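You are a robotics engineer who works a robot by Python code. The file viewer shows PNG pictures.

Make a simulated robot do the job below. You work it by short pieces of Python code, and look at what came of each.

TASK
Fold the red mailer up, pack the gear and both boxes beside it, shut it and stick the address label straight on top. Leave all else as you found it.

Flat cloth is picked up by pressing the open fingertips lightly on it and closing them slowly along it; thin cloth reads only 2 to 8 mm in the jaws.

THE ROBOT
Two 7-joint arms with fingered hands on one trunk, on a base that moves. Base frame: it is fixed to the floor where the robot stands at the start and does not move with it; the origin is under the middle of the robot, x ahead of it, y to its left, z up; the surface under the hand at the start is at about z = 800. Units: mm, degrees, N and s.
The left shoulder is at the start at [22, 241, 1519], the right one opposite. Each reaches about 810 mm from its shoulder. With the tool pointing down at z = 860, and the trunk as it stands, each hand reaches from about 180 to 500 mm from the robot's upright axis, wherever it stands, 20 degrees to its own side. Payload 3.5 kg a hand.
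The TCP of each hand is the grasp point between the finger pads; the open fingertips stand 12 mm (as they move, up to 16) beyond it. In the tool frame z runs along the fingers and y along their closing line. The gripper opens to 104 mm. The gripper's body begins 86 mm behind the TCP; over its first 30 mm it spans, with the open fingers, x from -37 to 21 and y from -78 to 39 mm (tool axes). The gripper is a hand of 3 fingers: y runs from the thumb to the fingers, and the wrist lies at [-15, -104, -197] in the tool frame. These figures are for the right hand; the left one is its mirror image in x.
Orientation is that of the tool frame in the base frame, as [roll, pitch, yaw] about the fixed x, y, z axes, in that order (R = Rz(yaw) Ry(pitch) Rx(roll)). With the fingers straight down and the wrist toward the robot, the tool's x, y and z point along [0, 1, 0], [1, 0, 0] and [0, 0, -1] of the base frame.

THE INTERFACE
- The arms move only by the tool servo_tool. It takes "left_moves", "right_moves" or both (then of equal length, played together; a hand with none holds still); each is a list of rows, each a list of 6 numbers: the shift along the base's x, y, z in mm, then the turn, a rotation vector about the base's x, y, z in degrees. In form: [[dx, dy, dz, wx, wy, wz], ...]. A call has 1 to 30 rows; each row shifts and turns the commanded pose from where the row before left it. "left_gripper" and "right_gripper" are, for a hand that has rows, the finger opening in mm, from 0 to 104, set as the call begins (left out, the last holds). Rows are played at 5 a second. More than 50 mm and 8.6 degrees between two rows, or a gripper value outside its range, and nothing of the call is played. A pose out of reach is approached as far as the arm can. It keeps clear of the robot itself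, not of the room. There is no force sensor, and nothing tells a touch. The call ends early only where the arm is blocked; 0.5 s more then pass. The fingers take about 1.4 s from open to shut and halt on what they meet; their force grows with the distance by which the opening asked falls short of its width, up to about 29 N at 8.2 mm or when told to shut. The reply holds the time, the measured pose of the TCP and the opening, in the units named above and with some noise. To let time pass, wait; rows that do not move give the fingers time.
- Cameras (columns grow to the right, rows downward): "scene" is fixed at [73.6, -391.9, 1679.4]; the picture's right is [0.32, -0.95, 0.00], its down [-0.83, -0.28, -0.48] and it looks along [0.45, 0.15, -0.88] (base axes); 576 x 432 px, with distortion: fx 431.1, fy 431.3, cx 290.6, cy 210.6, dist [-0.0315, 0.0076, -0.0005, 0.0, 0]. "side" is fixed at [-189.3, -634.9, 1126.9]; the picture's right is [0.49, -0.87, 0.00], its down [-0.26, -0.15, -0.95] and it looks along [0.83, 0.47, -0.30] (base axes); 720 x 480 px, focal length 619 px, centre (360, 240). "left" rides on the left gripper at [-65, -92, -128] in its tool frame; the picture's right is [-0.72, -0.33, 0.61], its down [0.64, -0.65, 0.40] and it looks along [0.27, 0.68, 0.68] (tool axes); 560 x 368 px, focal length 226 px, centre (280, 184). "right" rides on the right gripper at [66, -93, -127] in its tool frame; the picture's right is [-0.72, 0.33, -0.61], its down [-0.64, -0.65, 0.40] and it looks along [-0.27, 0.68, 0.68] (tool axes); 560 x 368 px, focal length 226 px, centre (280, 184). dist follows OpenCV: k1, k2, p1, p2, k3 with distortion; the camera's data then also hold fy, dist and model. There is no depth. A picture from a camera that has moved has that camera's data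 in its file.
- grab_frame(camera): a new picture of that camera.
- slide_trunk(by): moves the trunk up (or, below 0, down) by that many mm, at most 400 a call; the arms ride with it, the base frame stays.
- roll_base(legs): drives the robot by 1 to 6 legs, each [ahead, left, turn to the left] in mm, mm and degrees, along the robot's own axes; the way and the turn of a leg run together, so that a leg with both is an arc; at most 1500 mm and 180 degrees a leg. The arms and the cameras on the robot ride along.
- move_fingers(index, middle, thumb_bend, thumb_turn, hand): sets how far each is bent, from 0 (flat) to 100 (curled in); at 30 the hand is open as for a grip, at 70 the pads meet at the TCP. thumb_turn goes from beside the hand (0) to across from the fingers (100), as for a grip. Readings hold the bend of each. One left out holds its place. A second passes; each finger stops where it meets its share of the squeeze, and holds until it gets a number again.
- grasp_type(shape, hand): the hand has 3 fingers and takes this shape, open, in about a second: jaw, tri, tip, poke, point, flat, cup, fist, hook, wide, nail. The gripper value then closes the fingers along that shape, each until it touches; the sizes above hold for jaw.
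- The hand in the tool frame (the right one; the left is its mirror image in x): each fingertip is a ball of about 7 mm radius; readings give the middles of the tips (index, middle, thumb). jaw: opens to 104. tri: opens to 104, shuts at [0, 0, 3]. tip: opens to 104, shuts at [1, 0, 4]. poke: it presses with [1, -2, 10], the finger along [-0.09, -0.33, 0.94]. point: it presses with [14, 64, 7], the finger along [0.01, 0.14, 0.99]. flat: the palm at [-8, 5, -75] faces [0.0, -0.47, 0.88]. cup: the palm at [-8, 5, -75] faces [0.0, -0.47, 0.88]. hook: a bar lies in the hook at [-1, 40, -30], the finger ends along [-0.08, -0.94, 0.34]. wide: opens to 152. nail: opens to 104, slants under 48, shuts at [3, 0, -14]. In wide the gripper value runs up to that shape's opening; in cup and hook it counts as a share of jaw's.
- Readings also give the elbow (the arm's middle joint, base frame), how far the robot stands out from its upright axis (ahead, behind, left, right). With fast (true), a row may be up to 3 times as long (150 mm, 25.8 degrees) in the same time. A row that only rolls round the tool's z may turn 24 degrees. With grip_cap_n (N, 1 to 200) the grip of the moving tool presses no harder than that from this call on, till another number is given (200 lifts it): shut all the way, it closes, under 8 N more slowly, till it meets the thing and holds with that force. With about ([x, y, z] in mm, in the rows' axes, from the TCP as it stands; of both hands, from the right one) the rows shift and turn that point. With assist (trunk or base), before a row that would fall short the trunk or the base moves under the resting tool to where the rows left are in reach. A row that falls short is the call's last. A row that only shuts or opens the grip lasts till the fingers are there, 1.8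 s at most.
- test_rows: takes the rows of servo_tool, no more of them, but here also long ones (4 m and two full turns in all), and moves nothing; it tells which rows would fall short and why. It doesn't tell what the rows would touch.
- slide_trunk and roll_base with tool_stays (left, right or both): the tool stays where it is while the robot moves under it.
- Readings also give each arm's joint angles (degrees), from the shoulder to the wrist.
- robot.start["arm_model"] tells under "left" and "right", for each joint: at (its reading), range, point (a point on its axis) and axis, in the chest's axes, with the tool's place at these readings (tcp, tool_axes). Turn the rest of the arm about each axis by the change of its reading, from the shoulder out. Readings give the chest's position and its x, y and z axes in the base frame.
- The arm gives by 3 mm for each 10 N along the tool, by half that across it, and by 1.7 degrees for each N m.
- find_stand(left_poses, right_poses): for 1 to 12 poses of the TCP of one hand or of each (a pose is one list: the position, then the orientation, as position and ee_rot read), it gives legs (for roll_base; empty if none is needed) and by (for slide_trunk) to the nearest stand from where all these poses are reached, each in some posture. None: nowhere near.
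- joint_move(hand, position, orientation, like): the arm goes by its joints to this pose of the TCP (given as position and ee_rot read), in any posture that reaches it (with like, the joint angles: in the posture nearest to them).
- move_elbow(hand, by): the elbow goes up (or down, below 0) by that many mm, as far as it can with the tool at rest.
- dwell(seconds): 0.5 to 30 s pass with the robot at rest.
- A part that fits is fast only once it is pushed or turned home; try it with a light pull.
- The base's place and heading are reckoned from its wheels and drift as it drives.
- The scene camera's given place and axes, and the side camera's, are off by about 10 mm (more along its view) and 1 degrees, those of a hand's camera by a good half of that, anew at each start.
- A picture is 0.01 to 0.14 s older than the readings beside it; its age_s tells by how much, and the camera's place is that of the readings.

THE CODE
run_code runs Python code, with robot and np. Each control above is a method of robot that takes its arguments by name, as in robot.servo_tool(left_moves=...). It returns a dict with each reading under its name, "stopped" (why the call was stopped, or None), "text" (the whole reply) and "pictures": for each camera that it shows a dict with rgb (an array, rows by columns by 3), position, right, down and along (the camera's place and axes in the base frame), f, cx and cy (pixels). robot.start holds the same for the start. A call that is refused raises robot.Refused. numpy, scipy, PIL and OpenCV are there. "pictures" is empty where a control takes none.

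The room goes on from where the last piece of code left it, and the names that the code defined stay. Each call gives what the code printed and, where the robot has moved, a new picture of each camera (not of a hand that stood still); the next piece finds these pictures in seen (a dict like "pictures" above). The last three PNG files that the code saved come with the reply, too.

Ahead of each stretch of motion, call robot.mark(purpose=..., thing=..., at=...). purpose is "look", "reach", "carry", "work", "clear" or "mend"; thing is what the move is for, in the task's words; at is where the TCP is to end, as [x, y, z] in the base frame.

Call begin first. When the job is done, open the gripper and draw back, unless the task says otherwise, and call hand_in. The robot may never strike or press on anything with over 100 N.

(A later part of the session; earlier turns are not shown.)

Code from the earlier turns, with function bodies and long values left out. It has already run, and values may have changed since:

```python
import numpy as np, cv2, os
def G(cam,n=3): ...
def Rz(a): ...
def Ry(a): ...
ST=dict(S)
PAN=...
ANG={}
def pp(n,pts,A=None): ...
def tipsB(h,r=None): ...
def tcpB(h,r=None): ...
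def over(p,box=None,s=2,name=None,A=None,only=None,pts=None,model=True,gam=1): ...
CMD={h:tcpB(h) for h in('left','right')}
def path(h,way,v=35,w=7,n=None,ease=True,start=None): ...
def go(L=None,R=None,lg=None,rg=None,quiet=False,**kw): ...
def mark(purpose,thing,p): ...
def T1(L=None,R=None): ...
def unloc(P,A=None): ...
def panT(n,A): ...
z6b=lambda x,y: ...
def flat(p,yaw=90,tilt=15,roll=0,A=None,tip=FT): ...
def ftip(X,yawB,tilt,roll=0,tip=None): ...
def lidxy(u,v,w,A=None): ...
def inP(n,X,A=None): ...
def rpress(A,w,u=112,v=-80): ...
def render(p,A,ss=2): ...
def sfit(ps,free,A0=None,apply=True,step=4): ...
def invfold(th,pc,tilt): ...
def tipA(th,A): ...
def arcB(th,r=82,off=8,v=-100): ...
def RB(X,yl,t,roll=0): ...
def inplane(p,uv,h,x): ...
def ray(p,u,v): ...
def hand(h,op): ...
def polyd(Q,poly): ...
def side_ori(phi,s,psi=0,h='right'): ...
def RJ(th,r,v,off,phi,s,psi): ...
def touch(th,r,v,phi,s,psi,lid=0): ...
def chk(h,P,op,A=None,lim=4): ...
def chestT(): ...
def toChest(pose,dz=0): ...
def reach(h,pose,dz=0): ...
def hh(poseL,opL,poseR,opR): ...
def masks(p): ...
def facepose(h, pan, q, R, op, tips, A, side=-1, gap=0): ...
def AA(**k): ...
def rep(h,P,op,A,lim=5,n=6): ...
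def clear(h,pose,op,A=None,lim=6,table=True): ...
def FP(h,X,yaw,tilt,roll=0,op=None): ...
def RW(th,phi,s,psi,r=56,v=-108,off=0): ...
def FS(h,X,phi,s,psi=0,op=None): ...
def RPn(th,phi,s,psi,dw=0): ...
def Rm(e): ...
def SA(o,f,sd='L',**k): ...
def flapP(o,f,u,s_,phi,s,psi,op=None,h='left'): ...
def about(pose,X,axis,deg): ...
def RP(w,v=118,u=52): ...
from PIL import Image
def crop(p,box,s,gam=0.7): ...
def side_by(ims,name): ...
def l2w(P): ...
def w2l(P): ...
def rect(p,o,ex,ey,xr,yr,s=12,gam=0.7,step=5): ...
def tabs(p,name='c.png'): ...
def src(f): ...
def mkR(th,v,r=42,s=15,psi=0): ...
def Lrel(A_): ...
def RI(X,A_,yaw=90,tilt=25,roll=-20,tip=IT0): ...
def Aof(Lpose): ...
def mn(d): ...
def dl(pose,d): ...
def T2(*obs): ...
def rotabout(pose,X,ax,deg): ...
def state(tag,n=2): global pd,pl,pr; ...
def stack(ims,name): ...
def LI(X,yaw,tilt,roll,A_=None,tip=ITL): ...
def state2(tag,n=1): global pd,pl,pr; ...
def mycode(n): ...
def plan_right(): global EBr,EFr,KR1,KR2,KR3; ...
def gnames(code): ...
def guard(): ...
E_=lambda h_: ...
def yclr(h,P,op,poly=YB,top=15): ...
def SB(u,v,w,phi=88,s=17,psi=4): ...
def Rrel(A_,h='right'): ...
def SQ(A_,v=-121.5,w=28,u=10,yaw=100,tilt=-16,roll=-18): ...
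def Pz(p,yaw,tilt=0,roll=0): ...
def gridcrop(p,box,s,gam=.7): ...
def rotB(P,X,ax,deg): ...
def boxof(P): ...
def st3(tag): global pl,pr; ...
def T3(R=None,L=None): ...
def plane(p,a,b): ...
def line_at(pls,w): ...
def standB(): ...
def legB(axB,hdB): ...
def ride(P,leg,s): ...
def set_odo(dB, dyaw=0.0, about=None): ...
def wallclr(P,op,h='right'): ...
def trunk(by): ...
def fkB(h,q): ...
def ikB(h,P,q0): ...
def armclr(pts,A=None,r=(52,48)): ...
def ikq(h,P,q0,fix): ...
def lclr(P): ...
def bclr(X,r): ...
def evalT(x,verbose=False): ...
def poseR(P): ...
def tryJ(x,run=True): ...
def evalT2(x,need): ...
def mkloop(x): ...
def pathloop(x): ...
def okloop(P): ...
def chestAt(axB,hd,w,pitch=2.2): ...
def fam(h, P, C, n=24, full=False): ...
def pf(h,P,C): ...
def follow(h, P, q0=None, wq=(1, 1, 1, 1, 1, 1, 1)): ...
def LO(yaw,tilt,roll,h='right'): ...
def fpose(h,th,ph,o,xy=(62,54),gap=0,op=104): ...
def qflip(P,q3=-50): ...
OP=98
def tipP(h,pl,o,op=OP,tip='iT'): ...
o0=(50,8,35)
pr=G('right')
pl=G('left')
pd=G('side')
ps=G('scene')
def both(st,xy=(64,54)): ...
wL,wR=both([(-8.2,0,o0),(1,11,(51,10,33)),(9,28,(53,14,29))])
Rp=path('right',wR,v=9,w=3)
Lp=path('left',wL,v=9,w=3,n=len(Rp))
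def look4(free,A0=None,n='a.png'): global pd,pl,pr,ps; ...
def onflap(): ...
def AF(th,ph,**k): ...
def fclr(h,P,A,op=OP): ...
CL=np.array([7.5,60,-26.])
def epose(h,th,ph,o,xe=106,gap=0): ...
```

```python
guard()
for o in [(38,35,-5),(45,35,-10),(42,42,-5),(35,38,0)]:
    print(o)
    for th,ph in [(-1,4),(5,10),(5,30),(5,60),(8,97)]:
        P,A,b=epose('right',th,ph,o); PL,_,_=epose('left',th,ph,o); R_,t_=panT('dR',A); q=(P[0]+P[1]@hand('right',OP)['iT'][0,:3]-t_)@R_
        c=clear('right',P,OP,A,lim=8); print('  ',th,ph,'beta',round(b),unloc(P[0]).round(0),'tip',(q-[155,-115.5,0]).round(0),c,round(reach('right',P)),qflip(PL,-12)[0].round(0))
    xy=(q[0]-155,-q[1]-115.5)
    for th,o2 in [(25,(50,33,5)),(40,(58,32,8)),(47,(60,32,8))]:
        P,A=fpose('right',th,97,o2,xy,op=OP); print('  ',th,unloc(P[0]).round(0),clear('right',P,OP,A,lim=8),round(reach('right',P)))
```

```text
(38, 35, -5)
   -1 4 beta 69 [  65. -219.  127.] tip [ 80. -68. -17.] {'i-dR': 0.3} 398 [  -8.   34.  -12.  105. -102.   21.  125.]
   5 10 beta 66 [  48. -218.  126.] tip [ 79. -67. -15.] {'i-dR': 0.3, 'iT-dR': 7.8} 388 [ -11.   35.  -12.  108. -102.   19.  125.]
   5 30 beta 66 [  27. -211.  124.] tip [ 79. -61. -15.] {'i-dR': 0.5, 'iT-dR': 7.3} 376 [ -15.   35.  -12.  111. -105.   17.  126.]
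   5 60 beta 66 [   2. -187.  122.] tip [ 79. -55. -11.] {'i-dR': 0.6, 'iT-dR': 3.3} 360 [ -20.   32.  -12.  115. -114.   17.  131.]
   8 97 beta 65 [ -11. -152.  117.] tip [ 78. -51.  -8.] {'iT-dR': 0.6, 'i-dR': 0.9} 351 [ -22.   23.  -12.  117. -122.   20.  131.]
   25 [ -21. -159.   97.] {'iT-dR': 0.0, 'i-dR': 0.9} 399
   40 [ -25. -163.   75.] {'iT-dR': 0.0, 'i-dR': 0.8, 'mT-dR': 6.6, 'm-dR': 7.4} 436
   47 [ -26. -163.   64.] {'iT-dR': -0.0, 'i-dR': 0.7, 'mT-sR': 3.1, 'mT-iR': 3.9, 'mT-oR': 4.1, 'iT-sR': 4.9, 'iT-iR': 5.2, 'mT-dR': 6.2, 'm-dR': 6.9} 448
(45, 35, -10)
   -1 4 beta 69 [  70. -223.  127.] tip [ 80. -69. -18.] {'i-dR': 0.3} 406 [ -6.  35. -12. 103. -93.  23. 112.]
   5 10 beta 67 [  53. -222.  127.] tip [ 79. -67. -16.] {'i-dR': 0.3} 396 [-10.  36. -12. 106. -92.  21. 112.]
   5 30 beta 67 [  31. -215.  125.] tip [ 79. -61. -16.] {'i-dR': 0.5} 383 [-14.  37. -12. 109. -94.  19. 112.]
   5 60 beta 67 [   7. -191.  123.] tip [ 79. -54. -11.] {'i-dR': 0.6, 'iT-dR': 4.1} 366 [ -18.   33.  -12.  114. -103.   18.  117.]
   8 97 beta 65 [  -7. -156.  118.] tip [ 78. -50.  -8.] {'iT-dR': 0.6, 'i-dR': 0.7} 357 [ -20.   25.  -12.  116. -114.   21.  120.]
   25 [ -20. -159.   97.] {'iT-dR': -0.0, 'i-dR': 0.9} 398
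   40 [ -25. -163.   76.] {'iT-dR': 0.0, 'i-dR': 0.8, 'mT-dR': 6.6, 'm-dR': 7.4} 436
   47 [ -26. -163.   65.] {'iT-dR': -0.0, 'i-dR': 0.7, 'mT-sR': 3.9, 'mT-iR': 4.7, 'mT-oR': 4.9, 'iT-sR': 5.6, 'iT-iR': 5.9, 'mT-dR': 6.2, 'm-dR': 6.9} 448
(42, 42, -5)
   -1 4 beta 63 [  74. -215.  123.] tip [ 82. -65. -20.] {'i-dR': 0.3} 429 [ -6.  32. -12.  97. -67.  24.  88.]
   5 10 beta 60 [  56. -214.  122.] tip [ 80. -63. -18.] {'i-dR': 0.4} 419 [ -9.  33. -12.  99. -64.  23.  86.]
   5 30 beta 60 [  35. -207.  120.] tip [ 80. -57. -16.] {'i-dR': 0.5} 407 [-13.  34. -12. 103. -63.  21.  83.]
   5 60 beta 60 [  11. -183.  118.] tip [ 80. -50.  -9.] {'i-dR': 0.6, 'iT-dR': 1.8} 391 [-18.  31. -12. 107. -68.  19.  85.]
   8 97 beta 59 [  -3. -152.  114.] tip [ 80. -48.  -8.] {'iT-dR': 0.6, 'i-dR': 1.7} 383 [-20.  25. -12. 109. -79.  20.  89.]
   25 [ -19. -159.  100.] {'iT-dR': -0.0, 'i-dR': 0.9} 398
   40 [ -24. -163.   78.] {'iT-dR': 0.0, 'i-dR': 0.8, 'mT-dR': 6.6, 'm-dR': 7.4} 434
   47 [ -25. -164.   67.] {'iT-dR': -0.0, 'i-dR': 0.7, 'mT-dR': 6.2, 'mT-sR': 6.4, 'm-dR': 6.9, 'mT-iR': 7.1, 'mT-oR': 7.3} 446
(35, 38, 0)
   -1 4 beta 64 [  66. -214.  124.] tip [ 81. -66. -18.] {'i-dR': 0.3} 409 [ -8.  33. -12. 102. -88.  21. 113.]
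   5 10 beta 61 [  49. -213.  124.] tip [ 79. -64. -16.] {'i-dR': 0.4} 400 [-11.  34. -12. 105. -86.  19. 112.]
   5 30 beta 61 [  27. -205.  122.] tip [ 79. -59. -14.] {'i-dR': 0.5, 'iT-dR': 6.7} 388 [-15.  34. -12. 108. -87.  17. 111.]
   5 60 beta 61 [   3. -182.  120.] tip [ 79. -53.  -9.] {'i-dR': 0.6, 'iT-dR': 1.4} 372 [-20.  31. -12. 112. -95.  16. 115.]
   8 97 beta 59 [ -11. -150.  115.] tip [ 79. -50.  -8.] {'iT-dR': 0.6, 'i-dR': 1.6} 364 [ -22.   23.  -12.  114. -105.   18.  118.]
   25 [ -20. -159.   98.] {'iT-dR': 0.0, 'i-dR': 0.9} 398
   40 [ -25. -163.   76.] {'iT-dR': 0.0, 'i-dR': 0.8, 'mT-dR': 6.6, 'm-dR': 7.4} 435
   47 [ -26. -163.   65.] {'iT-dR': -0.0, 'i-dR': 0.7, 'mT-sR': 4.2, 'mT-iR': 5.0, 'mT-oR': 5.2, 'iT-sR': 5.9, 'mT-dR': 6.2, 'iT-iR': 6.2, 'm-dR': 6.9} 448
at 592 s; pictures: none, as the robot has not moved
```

```python
guard()
oE=(42,33,-8)
W={}
for h in('left','right'):
    W[h]=[tipP(h,(96,-180,142),(51,18,22)),tipP(h,(102,-192,152),(46,27,4)),epose(h,-1,4,oE,gap=3)[0]]
Rp=path('right',W['right'],v=14,w=6); Lp=path('left',W['left'],v=14,w=6,n=len(Rp))
Ar=AF(-1,4)
print([(round(fclr('left',a,Ar)[0],1),round(fclr('right',b,Ar)[0],1)) for a,b in zip(Lp,Rp)])
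W2={h:[epose(h,th,ph,oE,gap=g)[0] for th,ph,g in[(3,7,0),(5,15,-.5),(5,30,-.5),(5,45,-.5)]] for h in W}
Rp2=path('right',W2['right'],v=7,start=Rp[-1]); Lp2=path('left',W2['left'],n=len(Rp2),v=7,start=Lp[-1])
print(len(Rp),len(Rp2),T1(Lp+Lp2,Rp+Rp2)); print([q.round(0) for q,e in follow('left',Lp+Lp2)[::4]])
mark('mend','dust flaps of the mailer',Rp[-1][0])
go(Lp,Rp,quiet=True)
look4(['lid','dR','dL','du'],dict(lid=3,dR=4,dL=4)); print(ST['left_joint angles'],ST['right_joint angles'])
print([(h,fclr(h,tcpB(h),ANG)) for h in W])
```

```text
[(np.float64(-1.8), np.float64(-2.8)), (np.float64(4.3), np.float64(4.6)), (np.float64(7.0), np.float64(7.2)), (np.float64(9.6), np.float64(9.8)), (np.float64(12.1), np.float64(12.2)), (np.float64(12.8), np.float64(12.8)), (np.float64(11.8), np.float64(11.8)), (np.float64(9.4), np.float64(9.3)), (np.float64(6.1), np.float64(6.1)), (np.float64(3.0), np.float64(3.0))]
10 11 every row is in reach
[array([ 21.,  24.,  -5.,  74., -98.,  83., 127.]), array([   8.,   23.,    3.,   91., -102.,   68.,  123.]), array([  -6.,   15.,    8.,  104., -109.,   50.,  114.]), array([ -10.,   12.,    8.,  108., -110.,   47.,  112.]), array([ -15.,   11.,    8.,  111., -110.,   46.,  111.]), array([ -18.,   10.,    8.,  114., -111.,   45.,  111.])]
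{'lid': 5.4, 'dR': 6.6, 'dL': 6.9, 'du': -64.8} cost 3358 -> 1521
theta 1.5
[-7.8, 12.9, 7.8, 105.6, -110.2, 47.2, 112.4] [1.9, 57.0, -35.4, 105.6, 121.8, -0.5, -83.5]
[('left', (np.float64(5.30185248185969), 'i', np.int64(7))), ('right', (np.float64(4.864083453016935), 'i', np.int64(7)))]
at 594 s; pictures: scene, right, left, side, a.png, b.png, c.png
```

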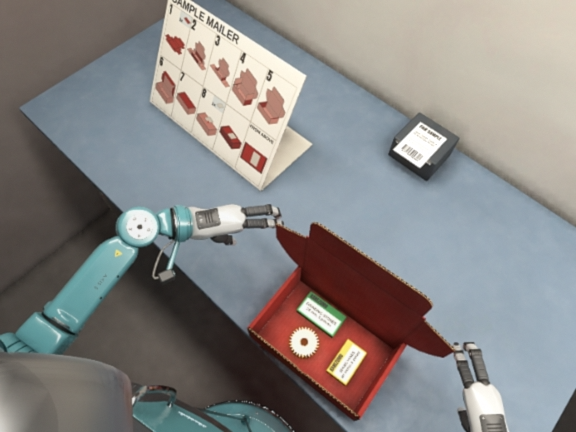

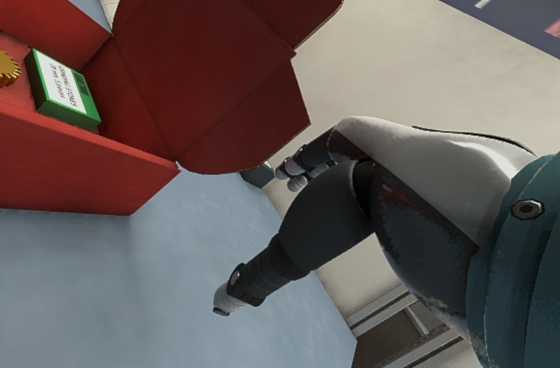

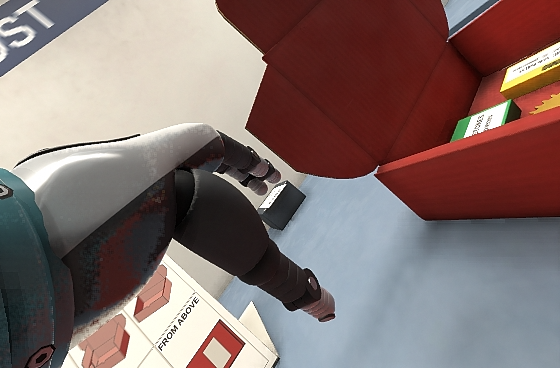

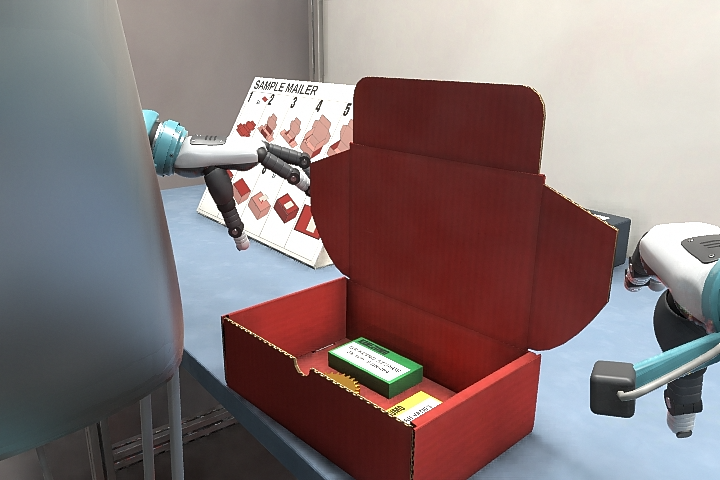

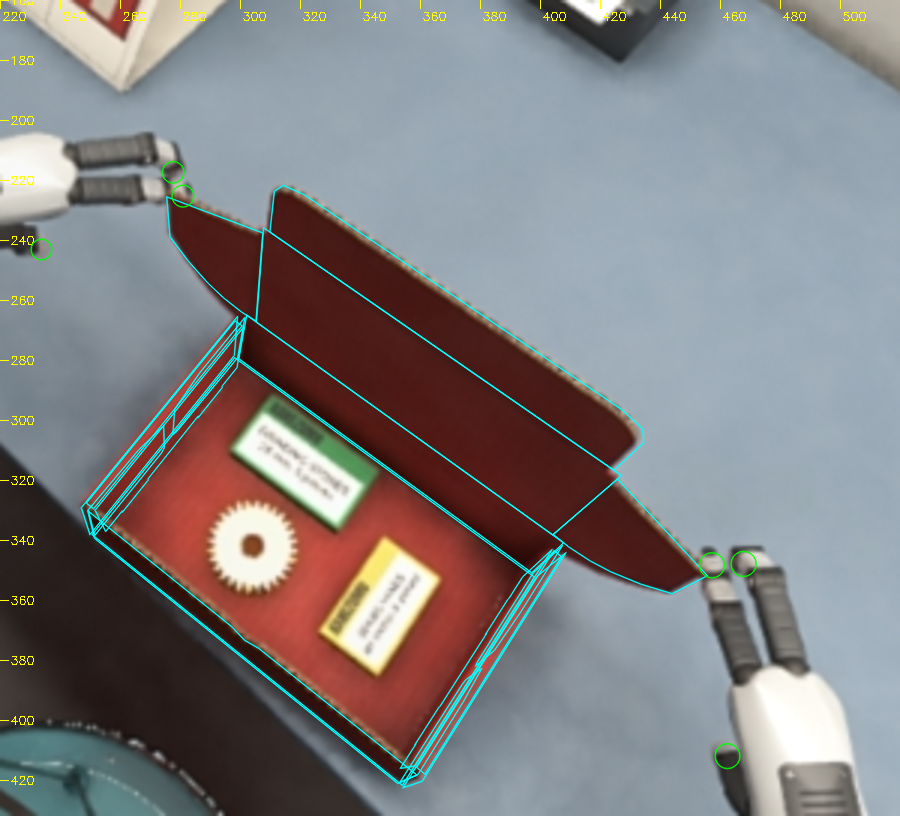

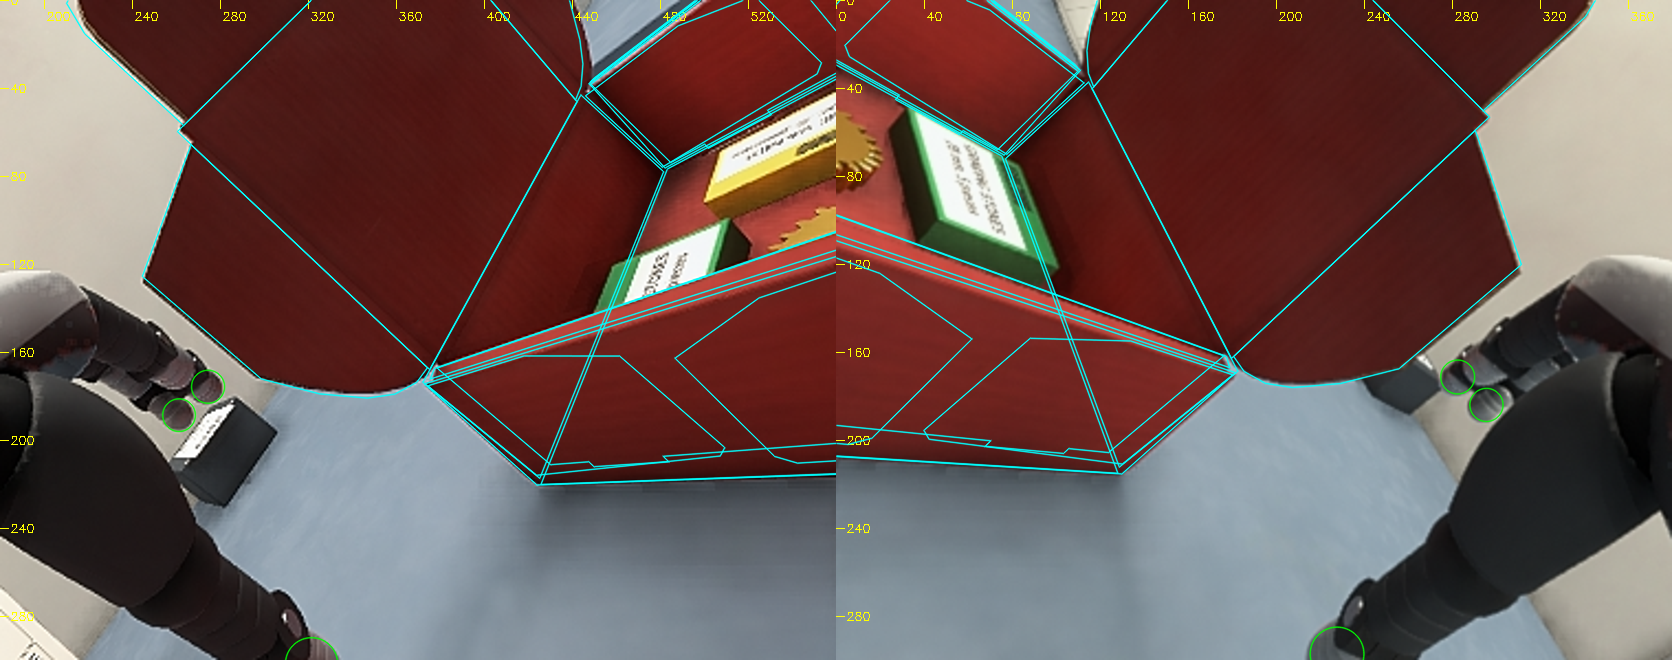

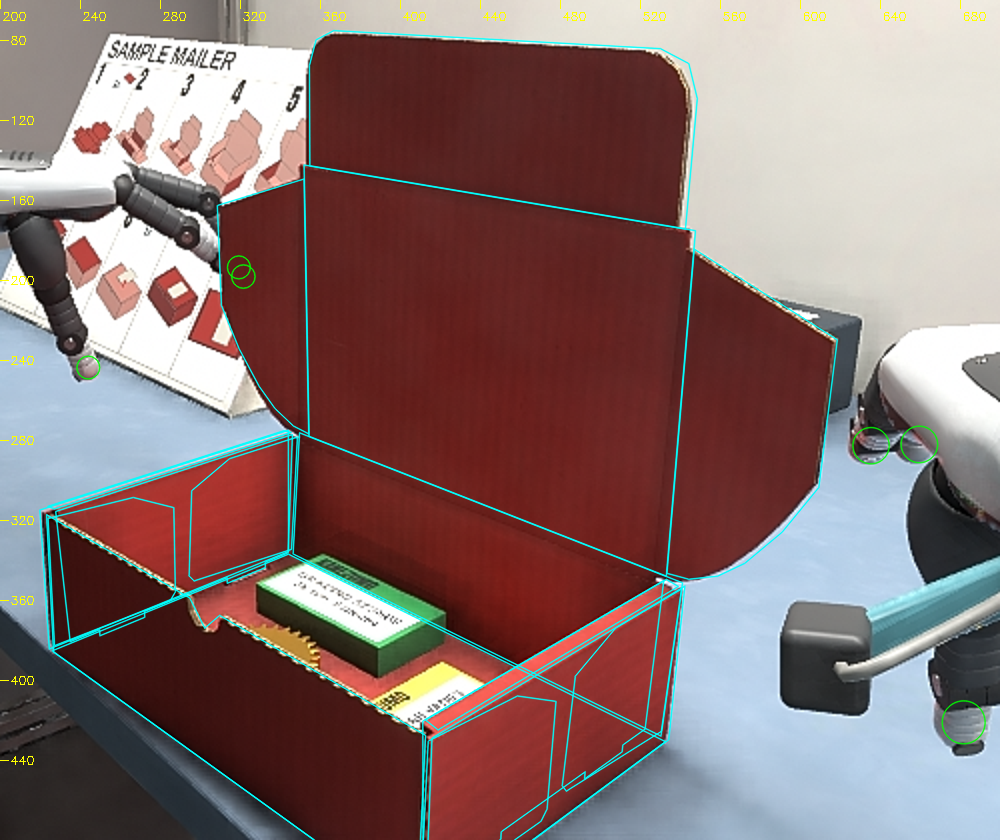

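```python
guard()
W2={h:[epose(h,th,ph,oE,gap=g)[0] for th,ph,g in[(2,7,0),(4,15,-.7),(4,30,-.7),(4,45,-.7)]] for h in('left','right')}
Rp2=path('right',W2['right'],v=6.5); Lp2=path('left',W2['left'],n=len(Rp2),v=6.5)
print([q.round(0) for q,e in follow('right',Rp2)[::3]])
mark('work','dust flaps of the mailer',Rp2[-1][0])
go(Lp2,Rp2,quiet=True)
look4(['lid','dR','dL','du','dv'],dict(lid=8,dR=45,dL=45)); print(ST['left_joint angles'],ST['right_joint angles']); onflap()
print([(h,fclr(h,tcpB(h),ANG)) for h in W],ST['left_fingertips'],ST['right_fingertips'])
```

```text
[array([  2.,  58., -36., 107., 122.,   1., -83.]), array([ -2.,  58., -34., 109., 121.,   2., -84.]), array([ -6.,  58., -33., 112., 120.,   4., -84.]), array([ -7.,  58., -34., 114., 120.,   6., -85.])]
{'lid': 2.0, 'dR': 41.6, 'dL': 50.5, 'du': -70.3, 'dv': -76.6} cost 9351 -> 5154
theta -1.9
[-18.6, 13.0, 5.7, 114.0, -110.0, 41.7, 112.2] [-8.1, 58.2, -33.9, 114.4, 118.5, 6.7, -84.1]
left index on flap x,y,n 73.2 57.8 -13.4 local [ 52.  163.3 150.1] err [-0.5  1.  -1.8]
right index on flap x,y,n 76.1 64.5 -9.6 local [  52.7 -170.8  153. ] err [-0.6 -1.3  1. ]
[('left', (np.float64(1.1729318409048854), 'i', np.int64(9))), ('right', (np.float64(0.2697227078742639), 'i', np.int64(10)))] [[-8.0, 55.0, 3.2], [11.1, 53.9, 3.6], [0.1, -56.9, 2.4]] [[7.9, 55.8, 3.5], [-11.6, 55.3, 4.0], [-0.1, -56.7, 2.2]]
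at 597 s; pictures: scene, right, left, side, a.png, b.png, c.png
```

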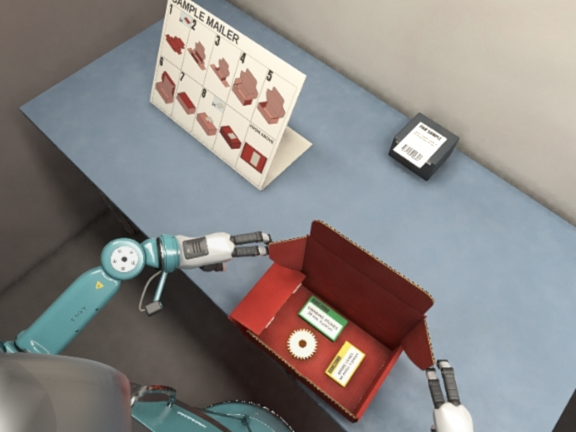

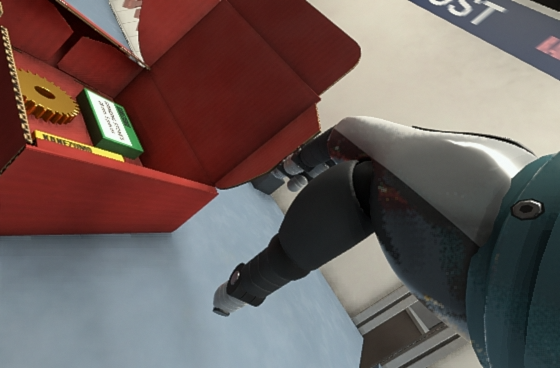

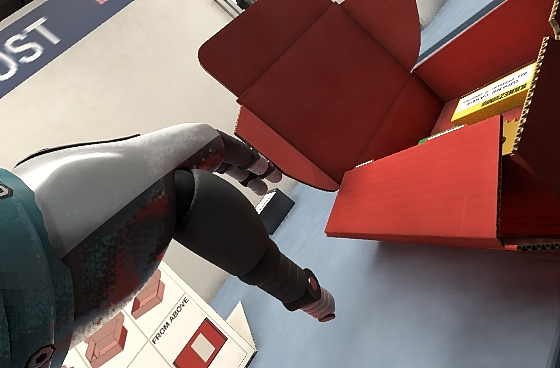

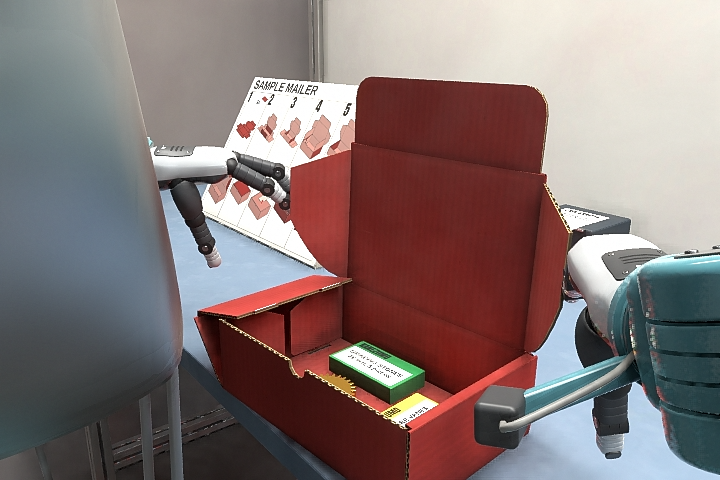

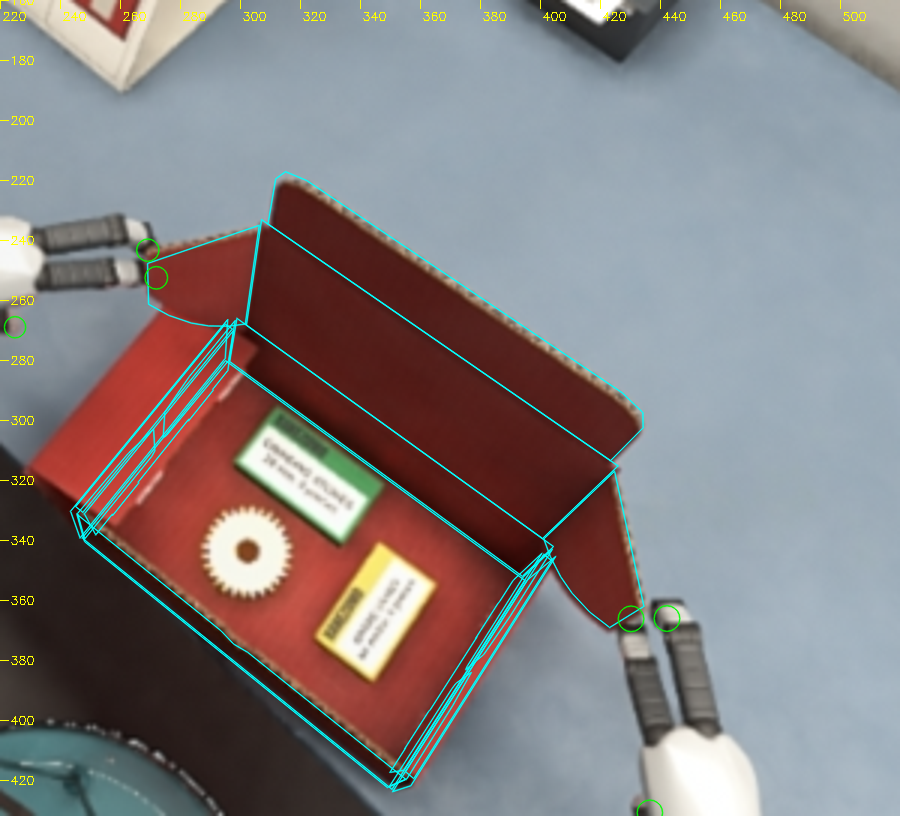

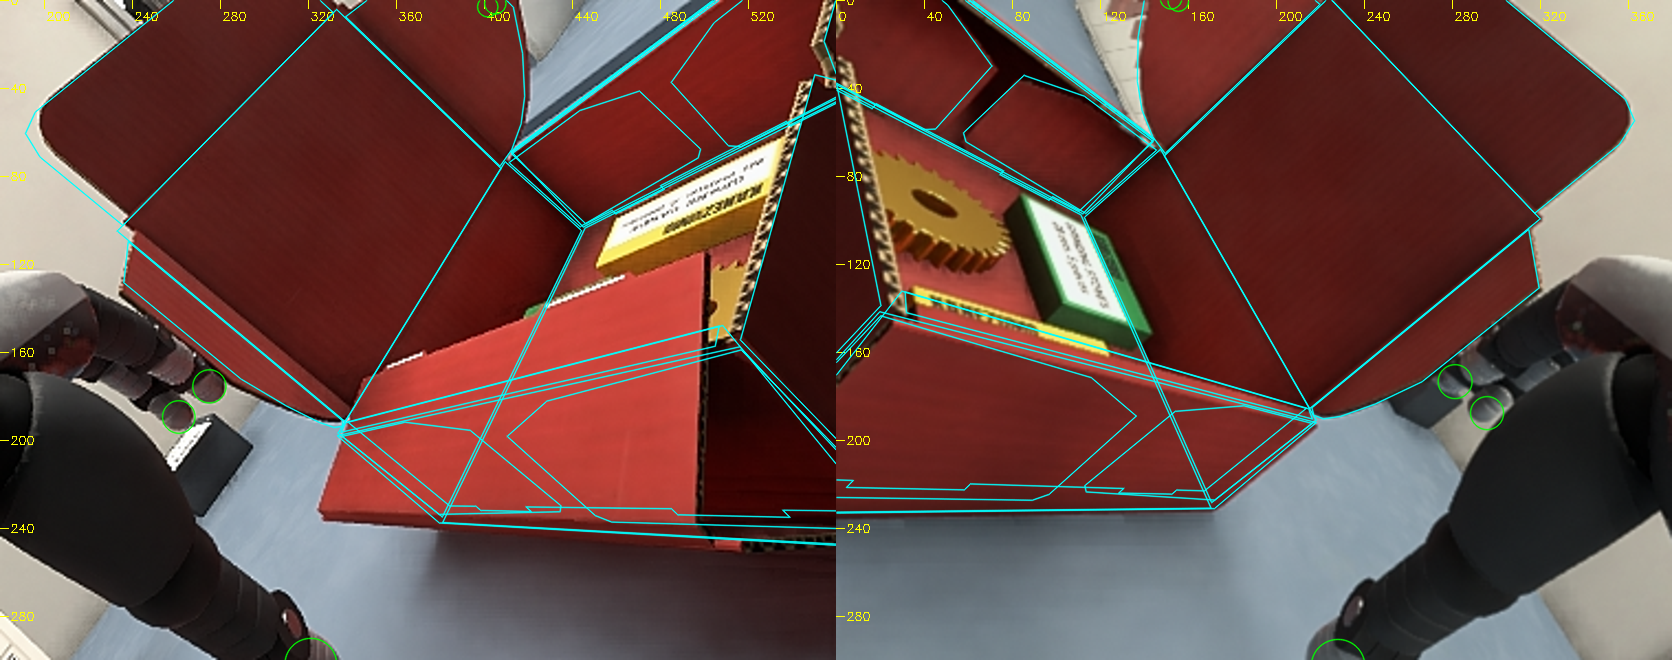

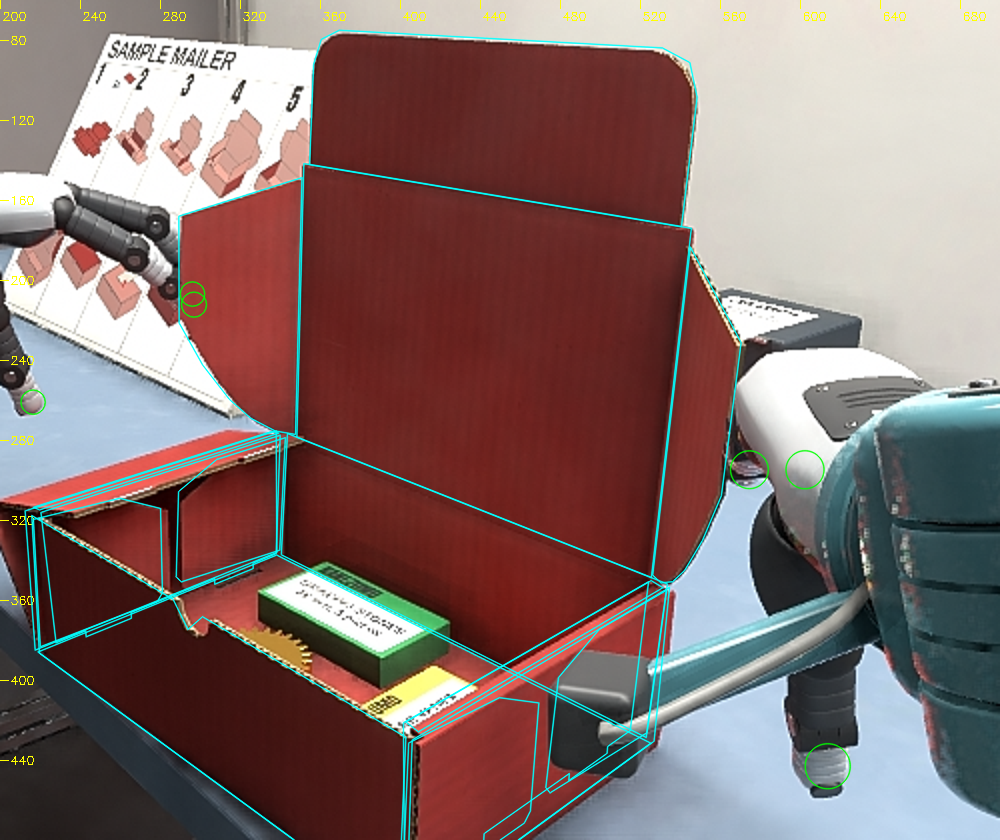

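```python
guard()
print(ST['text'][-1500:])
print(src(mycode))
import linecache
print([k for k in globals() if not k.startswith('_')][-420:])
```

```text
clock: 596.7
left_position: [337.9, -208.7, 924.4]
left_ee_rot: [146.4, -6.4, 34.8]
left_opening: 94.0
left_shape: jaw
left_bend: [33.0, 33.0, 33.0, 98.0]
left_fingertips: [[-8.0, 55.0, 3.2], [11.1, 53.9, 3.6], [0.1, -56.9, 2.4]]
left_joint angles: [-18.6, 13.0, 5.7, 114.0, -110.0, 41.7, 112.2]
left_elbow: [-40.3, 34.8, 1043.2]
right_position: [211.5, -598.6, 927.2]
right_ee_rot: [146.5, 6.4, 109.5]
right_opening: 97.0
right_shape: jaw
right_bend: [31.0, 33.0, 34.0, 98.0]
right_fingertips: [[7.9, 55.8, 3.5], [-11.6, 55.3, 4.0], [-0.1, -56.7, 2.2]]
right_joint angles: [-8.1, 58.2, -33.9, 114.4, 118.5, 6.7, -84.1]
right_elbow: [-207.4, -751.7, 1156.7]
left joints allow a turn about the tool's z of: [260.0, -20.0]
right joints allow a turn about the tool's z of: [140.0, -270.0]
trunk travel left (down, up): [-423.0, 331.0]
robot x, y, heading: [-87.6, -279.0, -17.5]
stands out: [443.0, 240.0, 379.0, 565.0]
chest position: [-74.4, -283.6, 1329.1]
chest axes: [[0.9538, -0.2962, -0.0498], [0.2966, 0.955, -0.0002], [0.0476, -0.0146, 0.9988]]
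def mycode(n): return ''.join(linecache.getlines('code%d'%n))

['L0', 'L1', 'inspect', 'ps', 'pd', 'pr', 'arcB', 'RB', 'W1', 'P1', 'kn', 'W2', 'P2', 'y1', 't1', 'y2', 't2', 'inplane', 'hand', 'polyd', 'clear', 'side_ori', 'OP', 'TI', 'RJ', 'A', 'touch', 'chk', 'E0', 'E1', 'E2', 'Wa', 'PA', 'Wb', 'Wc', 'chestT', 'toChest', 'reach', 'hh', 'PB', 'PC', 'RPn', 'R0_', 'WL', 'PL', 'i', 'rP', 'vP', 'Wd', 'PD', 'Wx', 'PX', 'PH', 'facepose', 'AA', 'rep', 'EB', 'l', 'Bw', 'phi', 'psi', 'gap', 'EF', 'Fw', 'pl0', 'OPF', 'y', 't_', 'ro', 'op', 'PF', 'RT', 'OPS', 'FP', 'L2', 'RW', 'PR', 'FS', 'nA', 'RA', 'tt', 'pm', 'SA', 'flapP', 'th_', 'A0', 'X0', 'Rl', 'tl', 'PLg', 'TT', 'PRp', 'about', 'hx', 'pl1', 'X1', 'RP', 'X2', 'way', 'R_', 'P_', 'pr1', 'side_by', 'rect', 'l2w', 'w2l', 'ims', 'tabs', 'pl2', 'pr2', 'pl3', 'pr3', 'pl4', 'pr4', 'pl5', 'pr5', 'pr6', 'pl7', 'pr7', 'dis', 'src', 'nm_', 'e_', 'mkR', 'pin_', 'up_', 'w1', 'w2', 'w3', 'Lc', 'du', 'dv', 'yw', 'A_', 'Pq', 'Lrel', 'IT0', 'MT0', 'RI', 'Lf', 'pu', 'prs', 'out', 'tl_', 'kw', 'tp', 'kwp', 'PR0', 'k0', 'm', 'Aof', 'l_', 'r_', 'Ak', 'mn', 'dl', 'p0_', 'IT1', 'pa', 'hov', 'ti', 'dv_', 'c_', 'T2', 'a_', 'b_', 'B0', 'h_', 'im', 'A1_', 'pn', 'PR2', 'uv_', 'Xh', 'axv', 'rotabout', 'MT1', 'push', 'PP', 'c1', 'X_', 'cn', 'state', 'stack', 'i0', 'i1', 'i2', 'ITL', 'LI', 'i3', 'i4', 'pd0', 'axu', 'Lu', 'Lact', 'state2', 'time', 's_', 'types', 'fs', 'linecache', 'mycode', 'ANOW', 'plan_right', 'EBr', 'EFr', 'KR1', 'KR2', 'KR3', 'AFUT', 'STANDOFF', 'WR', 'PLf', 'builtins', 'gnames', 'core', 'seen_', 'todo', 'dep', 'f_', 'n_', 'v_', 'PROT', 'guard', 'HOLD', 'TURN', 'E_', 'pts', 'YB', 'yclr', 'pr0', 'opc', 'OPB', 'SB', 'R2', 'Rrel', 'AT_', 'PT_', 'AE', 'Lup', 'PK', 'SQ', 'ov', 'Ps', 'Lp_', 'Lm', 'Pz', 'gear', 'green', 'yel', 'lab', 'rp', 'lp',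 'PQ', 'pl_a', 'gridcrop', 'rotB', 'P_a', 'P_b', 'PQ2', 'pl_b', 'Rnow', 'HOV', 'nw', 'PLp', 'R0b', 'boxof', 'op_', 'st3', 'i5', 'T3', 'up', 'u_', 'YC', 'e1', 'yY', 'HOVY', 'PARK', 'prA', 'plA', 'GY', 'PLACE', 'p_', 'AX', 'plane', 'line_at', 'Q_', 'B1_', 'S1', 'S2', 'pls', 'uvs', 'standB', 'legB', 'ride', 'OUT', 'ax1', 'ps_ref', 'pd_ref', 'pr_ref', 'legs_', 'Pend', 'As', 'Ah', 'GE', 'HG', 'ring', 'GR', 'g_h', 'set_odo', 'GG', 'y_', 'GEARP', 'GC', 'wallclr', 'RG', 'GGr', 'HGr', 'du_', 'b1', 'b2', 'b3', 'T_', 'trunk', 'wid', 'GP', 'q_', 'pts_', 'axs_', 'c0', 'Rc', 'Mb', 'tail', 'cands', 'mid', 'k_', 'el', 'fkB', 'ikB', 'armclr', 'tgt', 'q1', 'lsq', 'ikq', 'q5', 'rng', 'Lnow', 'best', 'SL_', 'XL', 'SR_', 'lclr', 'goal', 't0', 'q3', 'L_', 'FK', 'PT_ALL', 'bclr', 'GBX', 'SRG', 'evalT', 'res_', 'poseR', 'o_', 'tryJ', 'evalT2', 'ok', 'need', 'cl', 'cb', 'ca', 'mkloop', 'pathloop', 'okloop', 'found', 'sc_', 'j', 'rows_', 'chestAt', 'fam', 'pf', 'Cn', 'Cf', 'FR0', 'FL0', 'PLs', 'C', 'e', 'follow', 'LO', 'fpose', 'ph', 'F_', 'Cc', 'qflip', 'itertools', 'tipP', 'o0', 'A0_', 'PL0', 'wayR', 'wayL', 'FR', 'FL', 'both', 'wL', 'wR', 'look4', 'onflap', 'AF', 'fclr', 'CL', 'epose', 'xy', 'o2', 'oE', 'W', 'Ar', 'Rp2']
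at 597 s; pictures: none, as the robot has not moved
```

```python
guard()
import re
N=max(int(k[4:]) for k in linecache.cache if re.fullmatch(r'code\d+',k)); print(N)
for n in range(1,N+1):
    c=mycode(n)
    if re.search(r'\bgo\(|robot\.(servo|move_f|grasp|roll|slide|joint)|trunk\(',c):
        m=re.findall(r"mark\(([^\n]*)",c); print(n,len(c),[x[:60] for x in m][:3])
```

```text
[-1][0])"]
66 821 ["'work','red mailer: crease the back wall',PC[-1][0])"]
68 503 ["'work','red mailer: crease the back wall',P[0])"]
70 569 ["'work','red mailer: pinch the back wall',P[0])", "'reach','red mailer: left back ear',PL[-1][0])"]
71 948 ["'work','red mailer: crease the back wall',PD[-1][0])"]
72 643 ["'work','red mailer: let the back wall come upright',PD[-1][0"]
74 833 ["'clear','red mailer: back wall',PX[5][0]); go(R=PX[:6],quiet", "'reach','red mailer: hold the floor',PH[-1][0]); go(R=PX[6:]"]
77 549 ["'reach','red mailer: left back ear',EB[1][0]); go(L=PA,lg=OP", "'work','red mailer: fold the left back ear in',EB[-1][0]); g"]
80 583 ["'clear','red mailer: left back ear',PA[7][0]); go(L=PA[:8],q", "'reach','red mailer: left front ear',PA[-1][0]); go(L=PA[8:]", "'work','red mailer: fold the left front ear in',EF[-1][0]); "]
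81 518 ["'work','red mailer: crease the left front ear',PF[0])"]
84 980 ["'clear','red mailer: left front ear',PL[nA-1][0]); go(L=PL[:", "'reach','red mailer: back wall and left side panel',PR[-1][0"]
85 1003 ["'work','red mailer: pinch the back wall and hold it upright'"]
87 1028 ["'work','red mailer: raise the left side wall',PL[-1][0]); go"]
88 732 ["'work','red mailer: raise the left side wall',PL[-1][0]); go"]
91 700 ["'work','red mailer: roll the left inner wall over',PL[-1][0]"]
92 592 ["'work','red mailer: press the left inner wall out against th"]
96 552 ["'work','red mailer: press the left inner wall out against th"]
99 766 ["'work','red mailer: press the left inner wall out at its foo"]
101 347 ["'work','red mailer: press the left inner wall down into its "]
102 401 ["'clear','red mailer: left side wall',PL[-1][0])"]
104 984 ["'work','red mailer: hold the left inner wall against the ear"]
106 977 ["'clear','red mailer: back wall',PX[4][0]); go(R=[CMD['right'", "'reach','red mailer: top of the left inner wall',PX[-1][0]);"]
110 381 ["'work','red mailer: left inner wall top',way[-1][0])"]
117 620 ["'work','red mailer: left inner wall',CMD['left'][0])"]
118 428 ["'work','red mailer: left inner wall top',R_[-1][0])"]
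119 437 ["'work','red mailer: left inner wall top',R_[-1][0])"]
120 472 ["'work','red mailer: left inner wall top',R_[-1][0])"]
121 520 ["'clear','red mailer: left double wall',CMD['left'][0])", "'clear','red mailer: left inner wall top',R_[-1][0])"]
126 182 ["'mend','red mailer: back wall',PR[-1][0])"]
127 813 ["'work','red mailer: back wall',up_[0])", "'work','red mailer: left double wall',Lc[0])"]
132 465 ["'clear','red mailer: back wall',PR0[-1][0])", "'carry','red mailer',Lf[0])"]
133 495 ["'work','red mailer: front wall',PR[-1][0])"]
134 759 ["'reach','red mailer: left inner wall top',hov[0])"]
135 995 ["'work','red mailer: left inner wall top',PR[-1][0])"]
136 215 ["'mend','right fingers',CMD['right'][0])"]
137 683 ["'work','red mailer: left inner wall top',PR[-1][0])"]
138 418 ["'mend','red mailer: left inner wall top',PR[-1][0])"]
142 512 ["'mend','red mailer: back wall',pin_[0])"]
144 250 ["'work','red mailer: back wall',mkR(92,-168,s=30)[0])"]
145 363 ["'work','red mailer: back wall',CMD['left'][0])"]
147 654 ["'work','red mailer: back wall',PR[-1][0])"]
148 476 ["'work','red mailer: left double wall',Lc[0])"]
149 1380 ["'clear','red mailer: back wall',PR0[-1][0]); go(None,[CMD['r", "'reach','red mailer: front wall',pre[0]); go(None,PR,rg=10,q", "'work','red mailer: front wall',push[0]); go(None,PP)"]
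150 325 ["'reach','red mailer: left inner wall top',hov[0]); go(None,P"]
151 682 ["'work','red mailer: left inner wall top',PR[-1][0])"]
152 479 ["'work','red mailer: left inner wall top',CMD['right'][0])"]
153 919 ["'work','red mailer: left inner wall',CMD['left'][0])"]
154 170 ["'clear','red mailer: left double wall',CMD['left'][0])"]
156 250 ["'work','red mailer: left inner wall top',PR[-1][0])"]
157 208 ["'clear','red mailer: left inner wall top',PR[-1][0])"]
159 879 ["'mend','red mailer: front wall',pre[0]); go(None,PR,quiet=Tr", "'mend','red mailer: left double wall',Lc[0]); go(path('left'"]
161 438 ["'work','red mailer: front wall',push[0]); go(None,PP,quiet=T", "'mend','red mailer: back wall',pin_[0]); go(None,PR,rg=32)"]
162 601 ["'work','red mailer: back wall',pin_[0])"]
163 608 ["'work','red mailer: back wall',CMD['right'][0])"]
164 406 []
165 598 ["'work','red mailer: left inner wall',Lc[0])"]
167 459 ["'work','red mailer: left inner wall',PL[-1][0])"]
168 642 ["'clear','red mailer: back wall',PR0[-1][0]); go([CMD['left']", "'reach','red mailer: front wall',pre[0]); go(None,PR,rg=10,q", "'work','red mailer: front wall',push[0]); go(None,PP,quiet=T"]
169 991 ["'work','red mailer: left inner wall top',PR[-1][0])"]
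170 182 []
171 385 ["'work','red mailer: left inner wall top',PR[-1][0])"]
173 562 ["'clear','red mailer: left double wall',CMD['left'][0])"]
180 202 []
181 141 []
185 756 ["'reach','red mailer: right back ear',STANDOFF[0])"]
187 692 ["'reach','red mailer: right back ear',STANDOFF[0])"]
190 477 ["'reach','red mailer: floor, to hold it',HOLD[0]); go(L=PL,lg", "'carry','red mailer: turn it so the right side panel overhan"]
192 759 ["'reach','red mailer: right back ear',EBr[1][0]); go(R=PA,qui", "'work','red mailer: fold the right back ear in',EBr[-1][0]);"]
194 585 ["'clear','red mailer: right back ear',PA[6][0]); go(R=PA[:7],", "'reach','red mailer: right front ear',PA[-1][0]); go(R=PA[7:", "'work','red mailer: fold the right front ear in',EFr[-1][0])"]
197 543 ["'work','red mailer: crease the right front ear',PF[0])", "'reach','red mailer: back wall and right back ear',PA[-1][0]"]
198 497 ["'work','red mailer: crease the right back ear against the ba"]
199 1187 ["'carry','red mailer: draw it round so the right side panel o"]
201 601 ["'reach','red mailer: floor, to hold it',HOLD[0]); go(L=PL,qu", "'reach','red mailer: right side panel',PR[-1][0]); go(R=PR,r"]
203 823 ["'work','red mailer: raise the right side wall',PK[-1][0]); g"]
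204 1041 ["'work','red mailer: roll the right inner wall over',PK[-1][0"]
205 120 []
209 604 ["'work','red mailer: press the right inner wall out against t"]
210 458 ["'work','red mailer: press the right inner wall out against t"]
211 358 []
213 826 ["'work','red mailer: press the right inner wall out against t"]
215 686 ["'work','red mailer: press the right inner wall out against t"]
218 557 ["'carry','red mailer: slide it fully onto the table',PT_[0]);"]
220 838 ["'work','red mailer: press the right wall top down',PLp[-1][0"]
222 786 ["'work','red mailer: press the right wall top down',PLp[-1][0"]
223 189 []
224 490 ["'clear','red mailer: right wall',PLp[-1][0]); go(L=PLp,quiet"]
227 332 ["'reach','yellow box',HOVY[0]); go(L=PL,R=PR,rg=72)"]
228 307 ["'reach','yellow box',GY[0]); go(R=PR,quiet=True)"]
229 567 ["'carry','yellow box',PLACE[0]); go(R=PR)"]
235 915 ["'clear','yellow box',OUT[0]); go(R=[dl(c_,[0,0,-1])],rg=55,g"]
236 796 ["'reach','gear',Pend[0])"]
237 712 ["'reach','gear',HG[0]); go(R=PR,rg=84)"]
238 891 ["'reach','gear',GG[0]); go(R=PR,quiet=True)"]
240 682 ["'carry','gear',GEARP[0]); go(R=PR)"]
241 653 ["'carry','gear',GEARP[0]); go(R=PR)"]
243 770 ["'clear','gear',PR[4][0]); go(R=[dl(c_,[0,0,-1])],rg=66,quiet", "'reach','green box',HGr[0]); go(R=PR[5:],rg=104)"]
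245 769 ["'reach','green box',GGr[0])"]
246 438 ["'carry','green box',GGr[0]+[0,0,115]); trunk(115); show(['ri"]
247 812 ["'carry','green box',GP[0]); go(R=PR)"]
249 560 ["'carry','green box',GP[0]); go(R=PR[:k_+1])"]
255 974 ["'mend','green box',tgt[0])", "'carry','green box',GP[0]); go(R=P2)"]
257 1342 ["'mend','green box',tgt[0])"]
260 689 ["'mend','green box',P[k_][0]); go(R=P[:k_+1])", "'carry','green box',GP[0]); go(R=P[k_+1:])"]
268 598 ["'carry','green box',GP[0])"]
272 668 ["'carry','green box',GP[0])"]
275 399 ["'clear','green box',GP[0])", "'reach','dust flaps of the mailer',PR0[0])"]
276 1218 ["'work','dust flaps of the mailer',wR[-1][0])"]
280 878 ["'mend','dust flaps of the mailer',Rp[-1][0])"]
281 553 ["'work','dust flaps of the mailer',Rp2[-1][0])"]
at 597 s; pictures: none, as the robot has not moved
```

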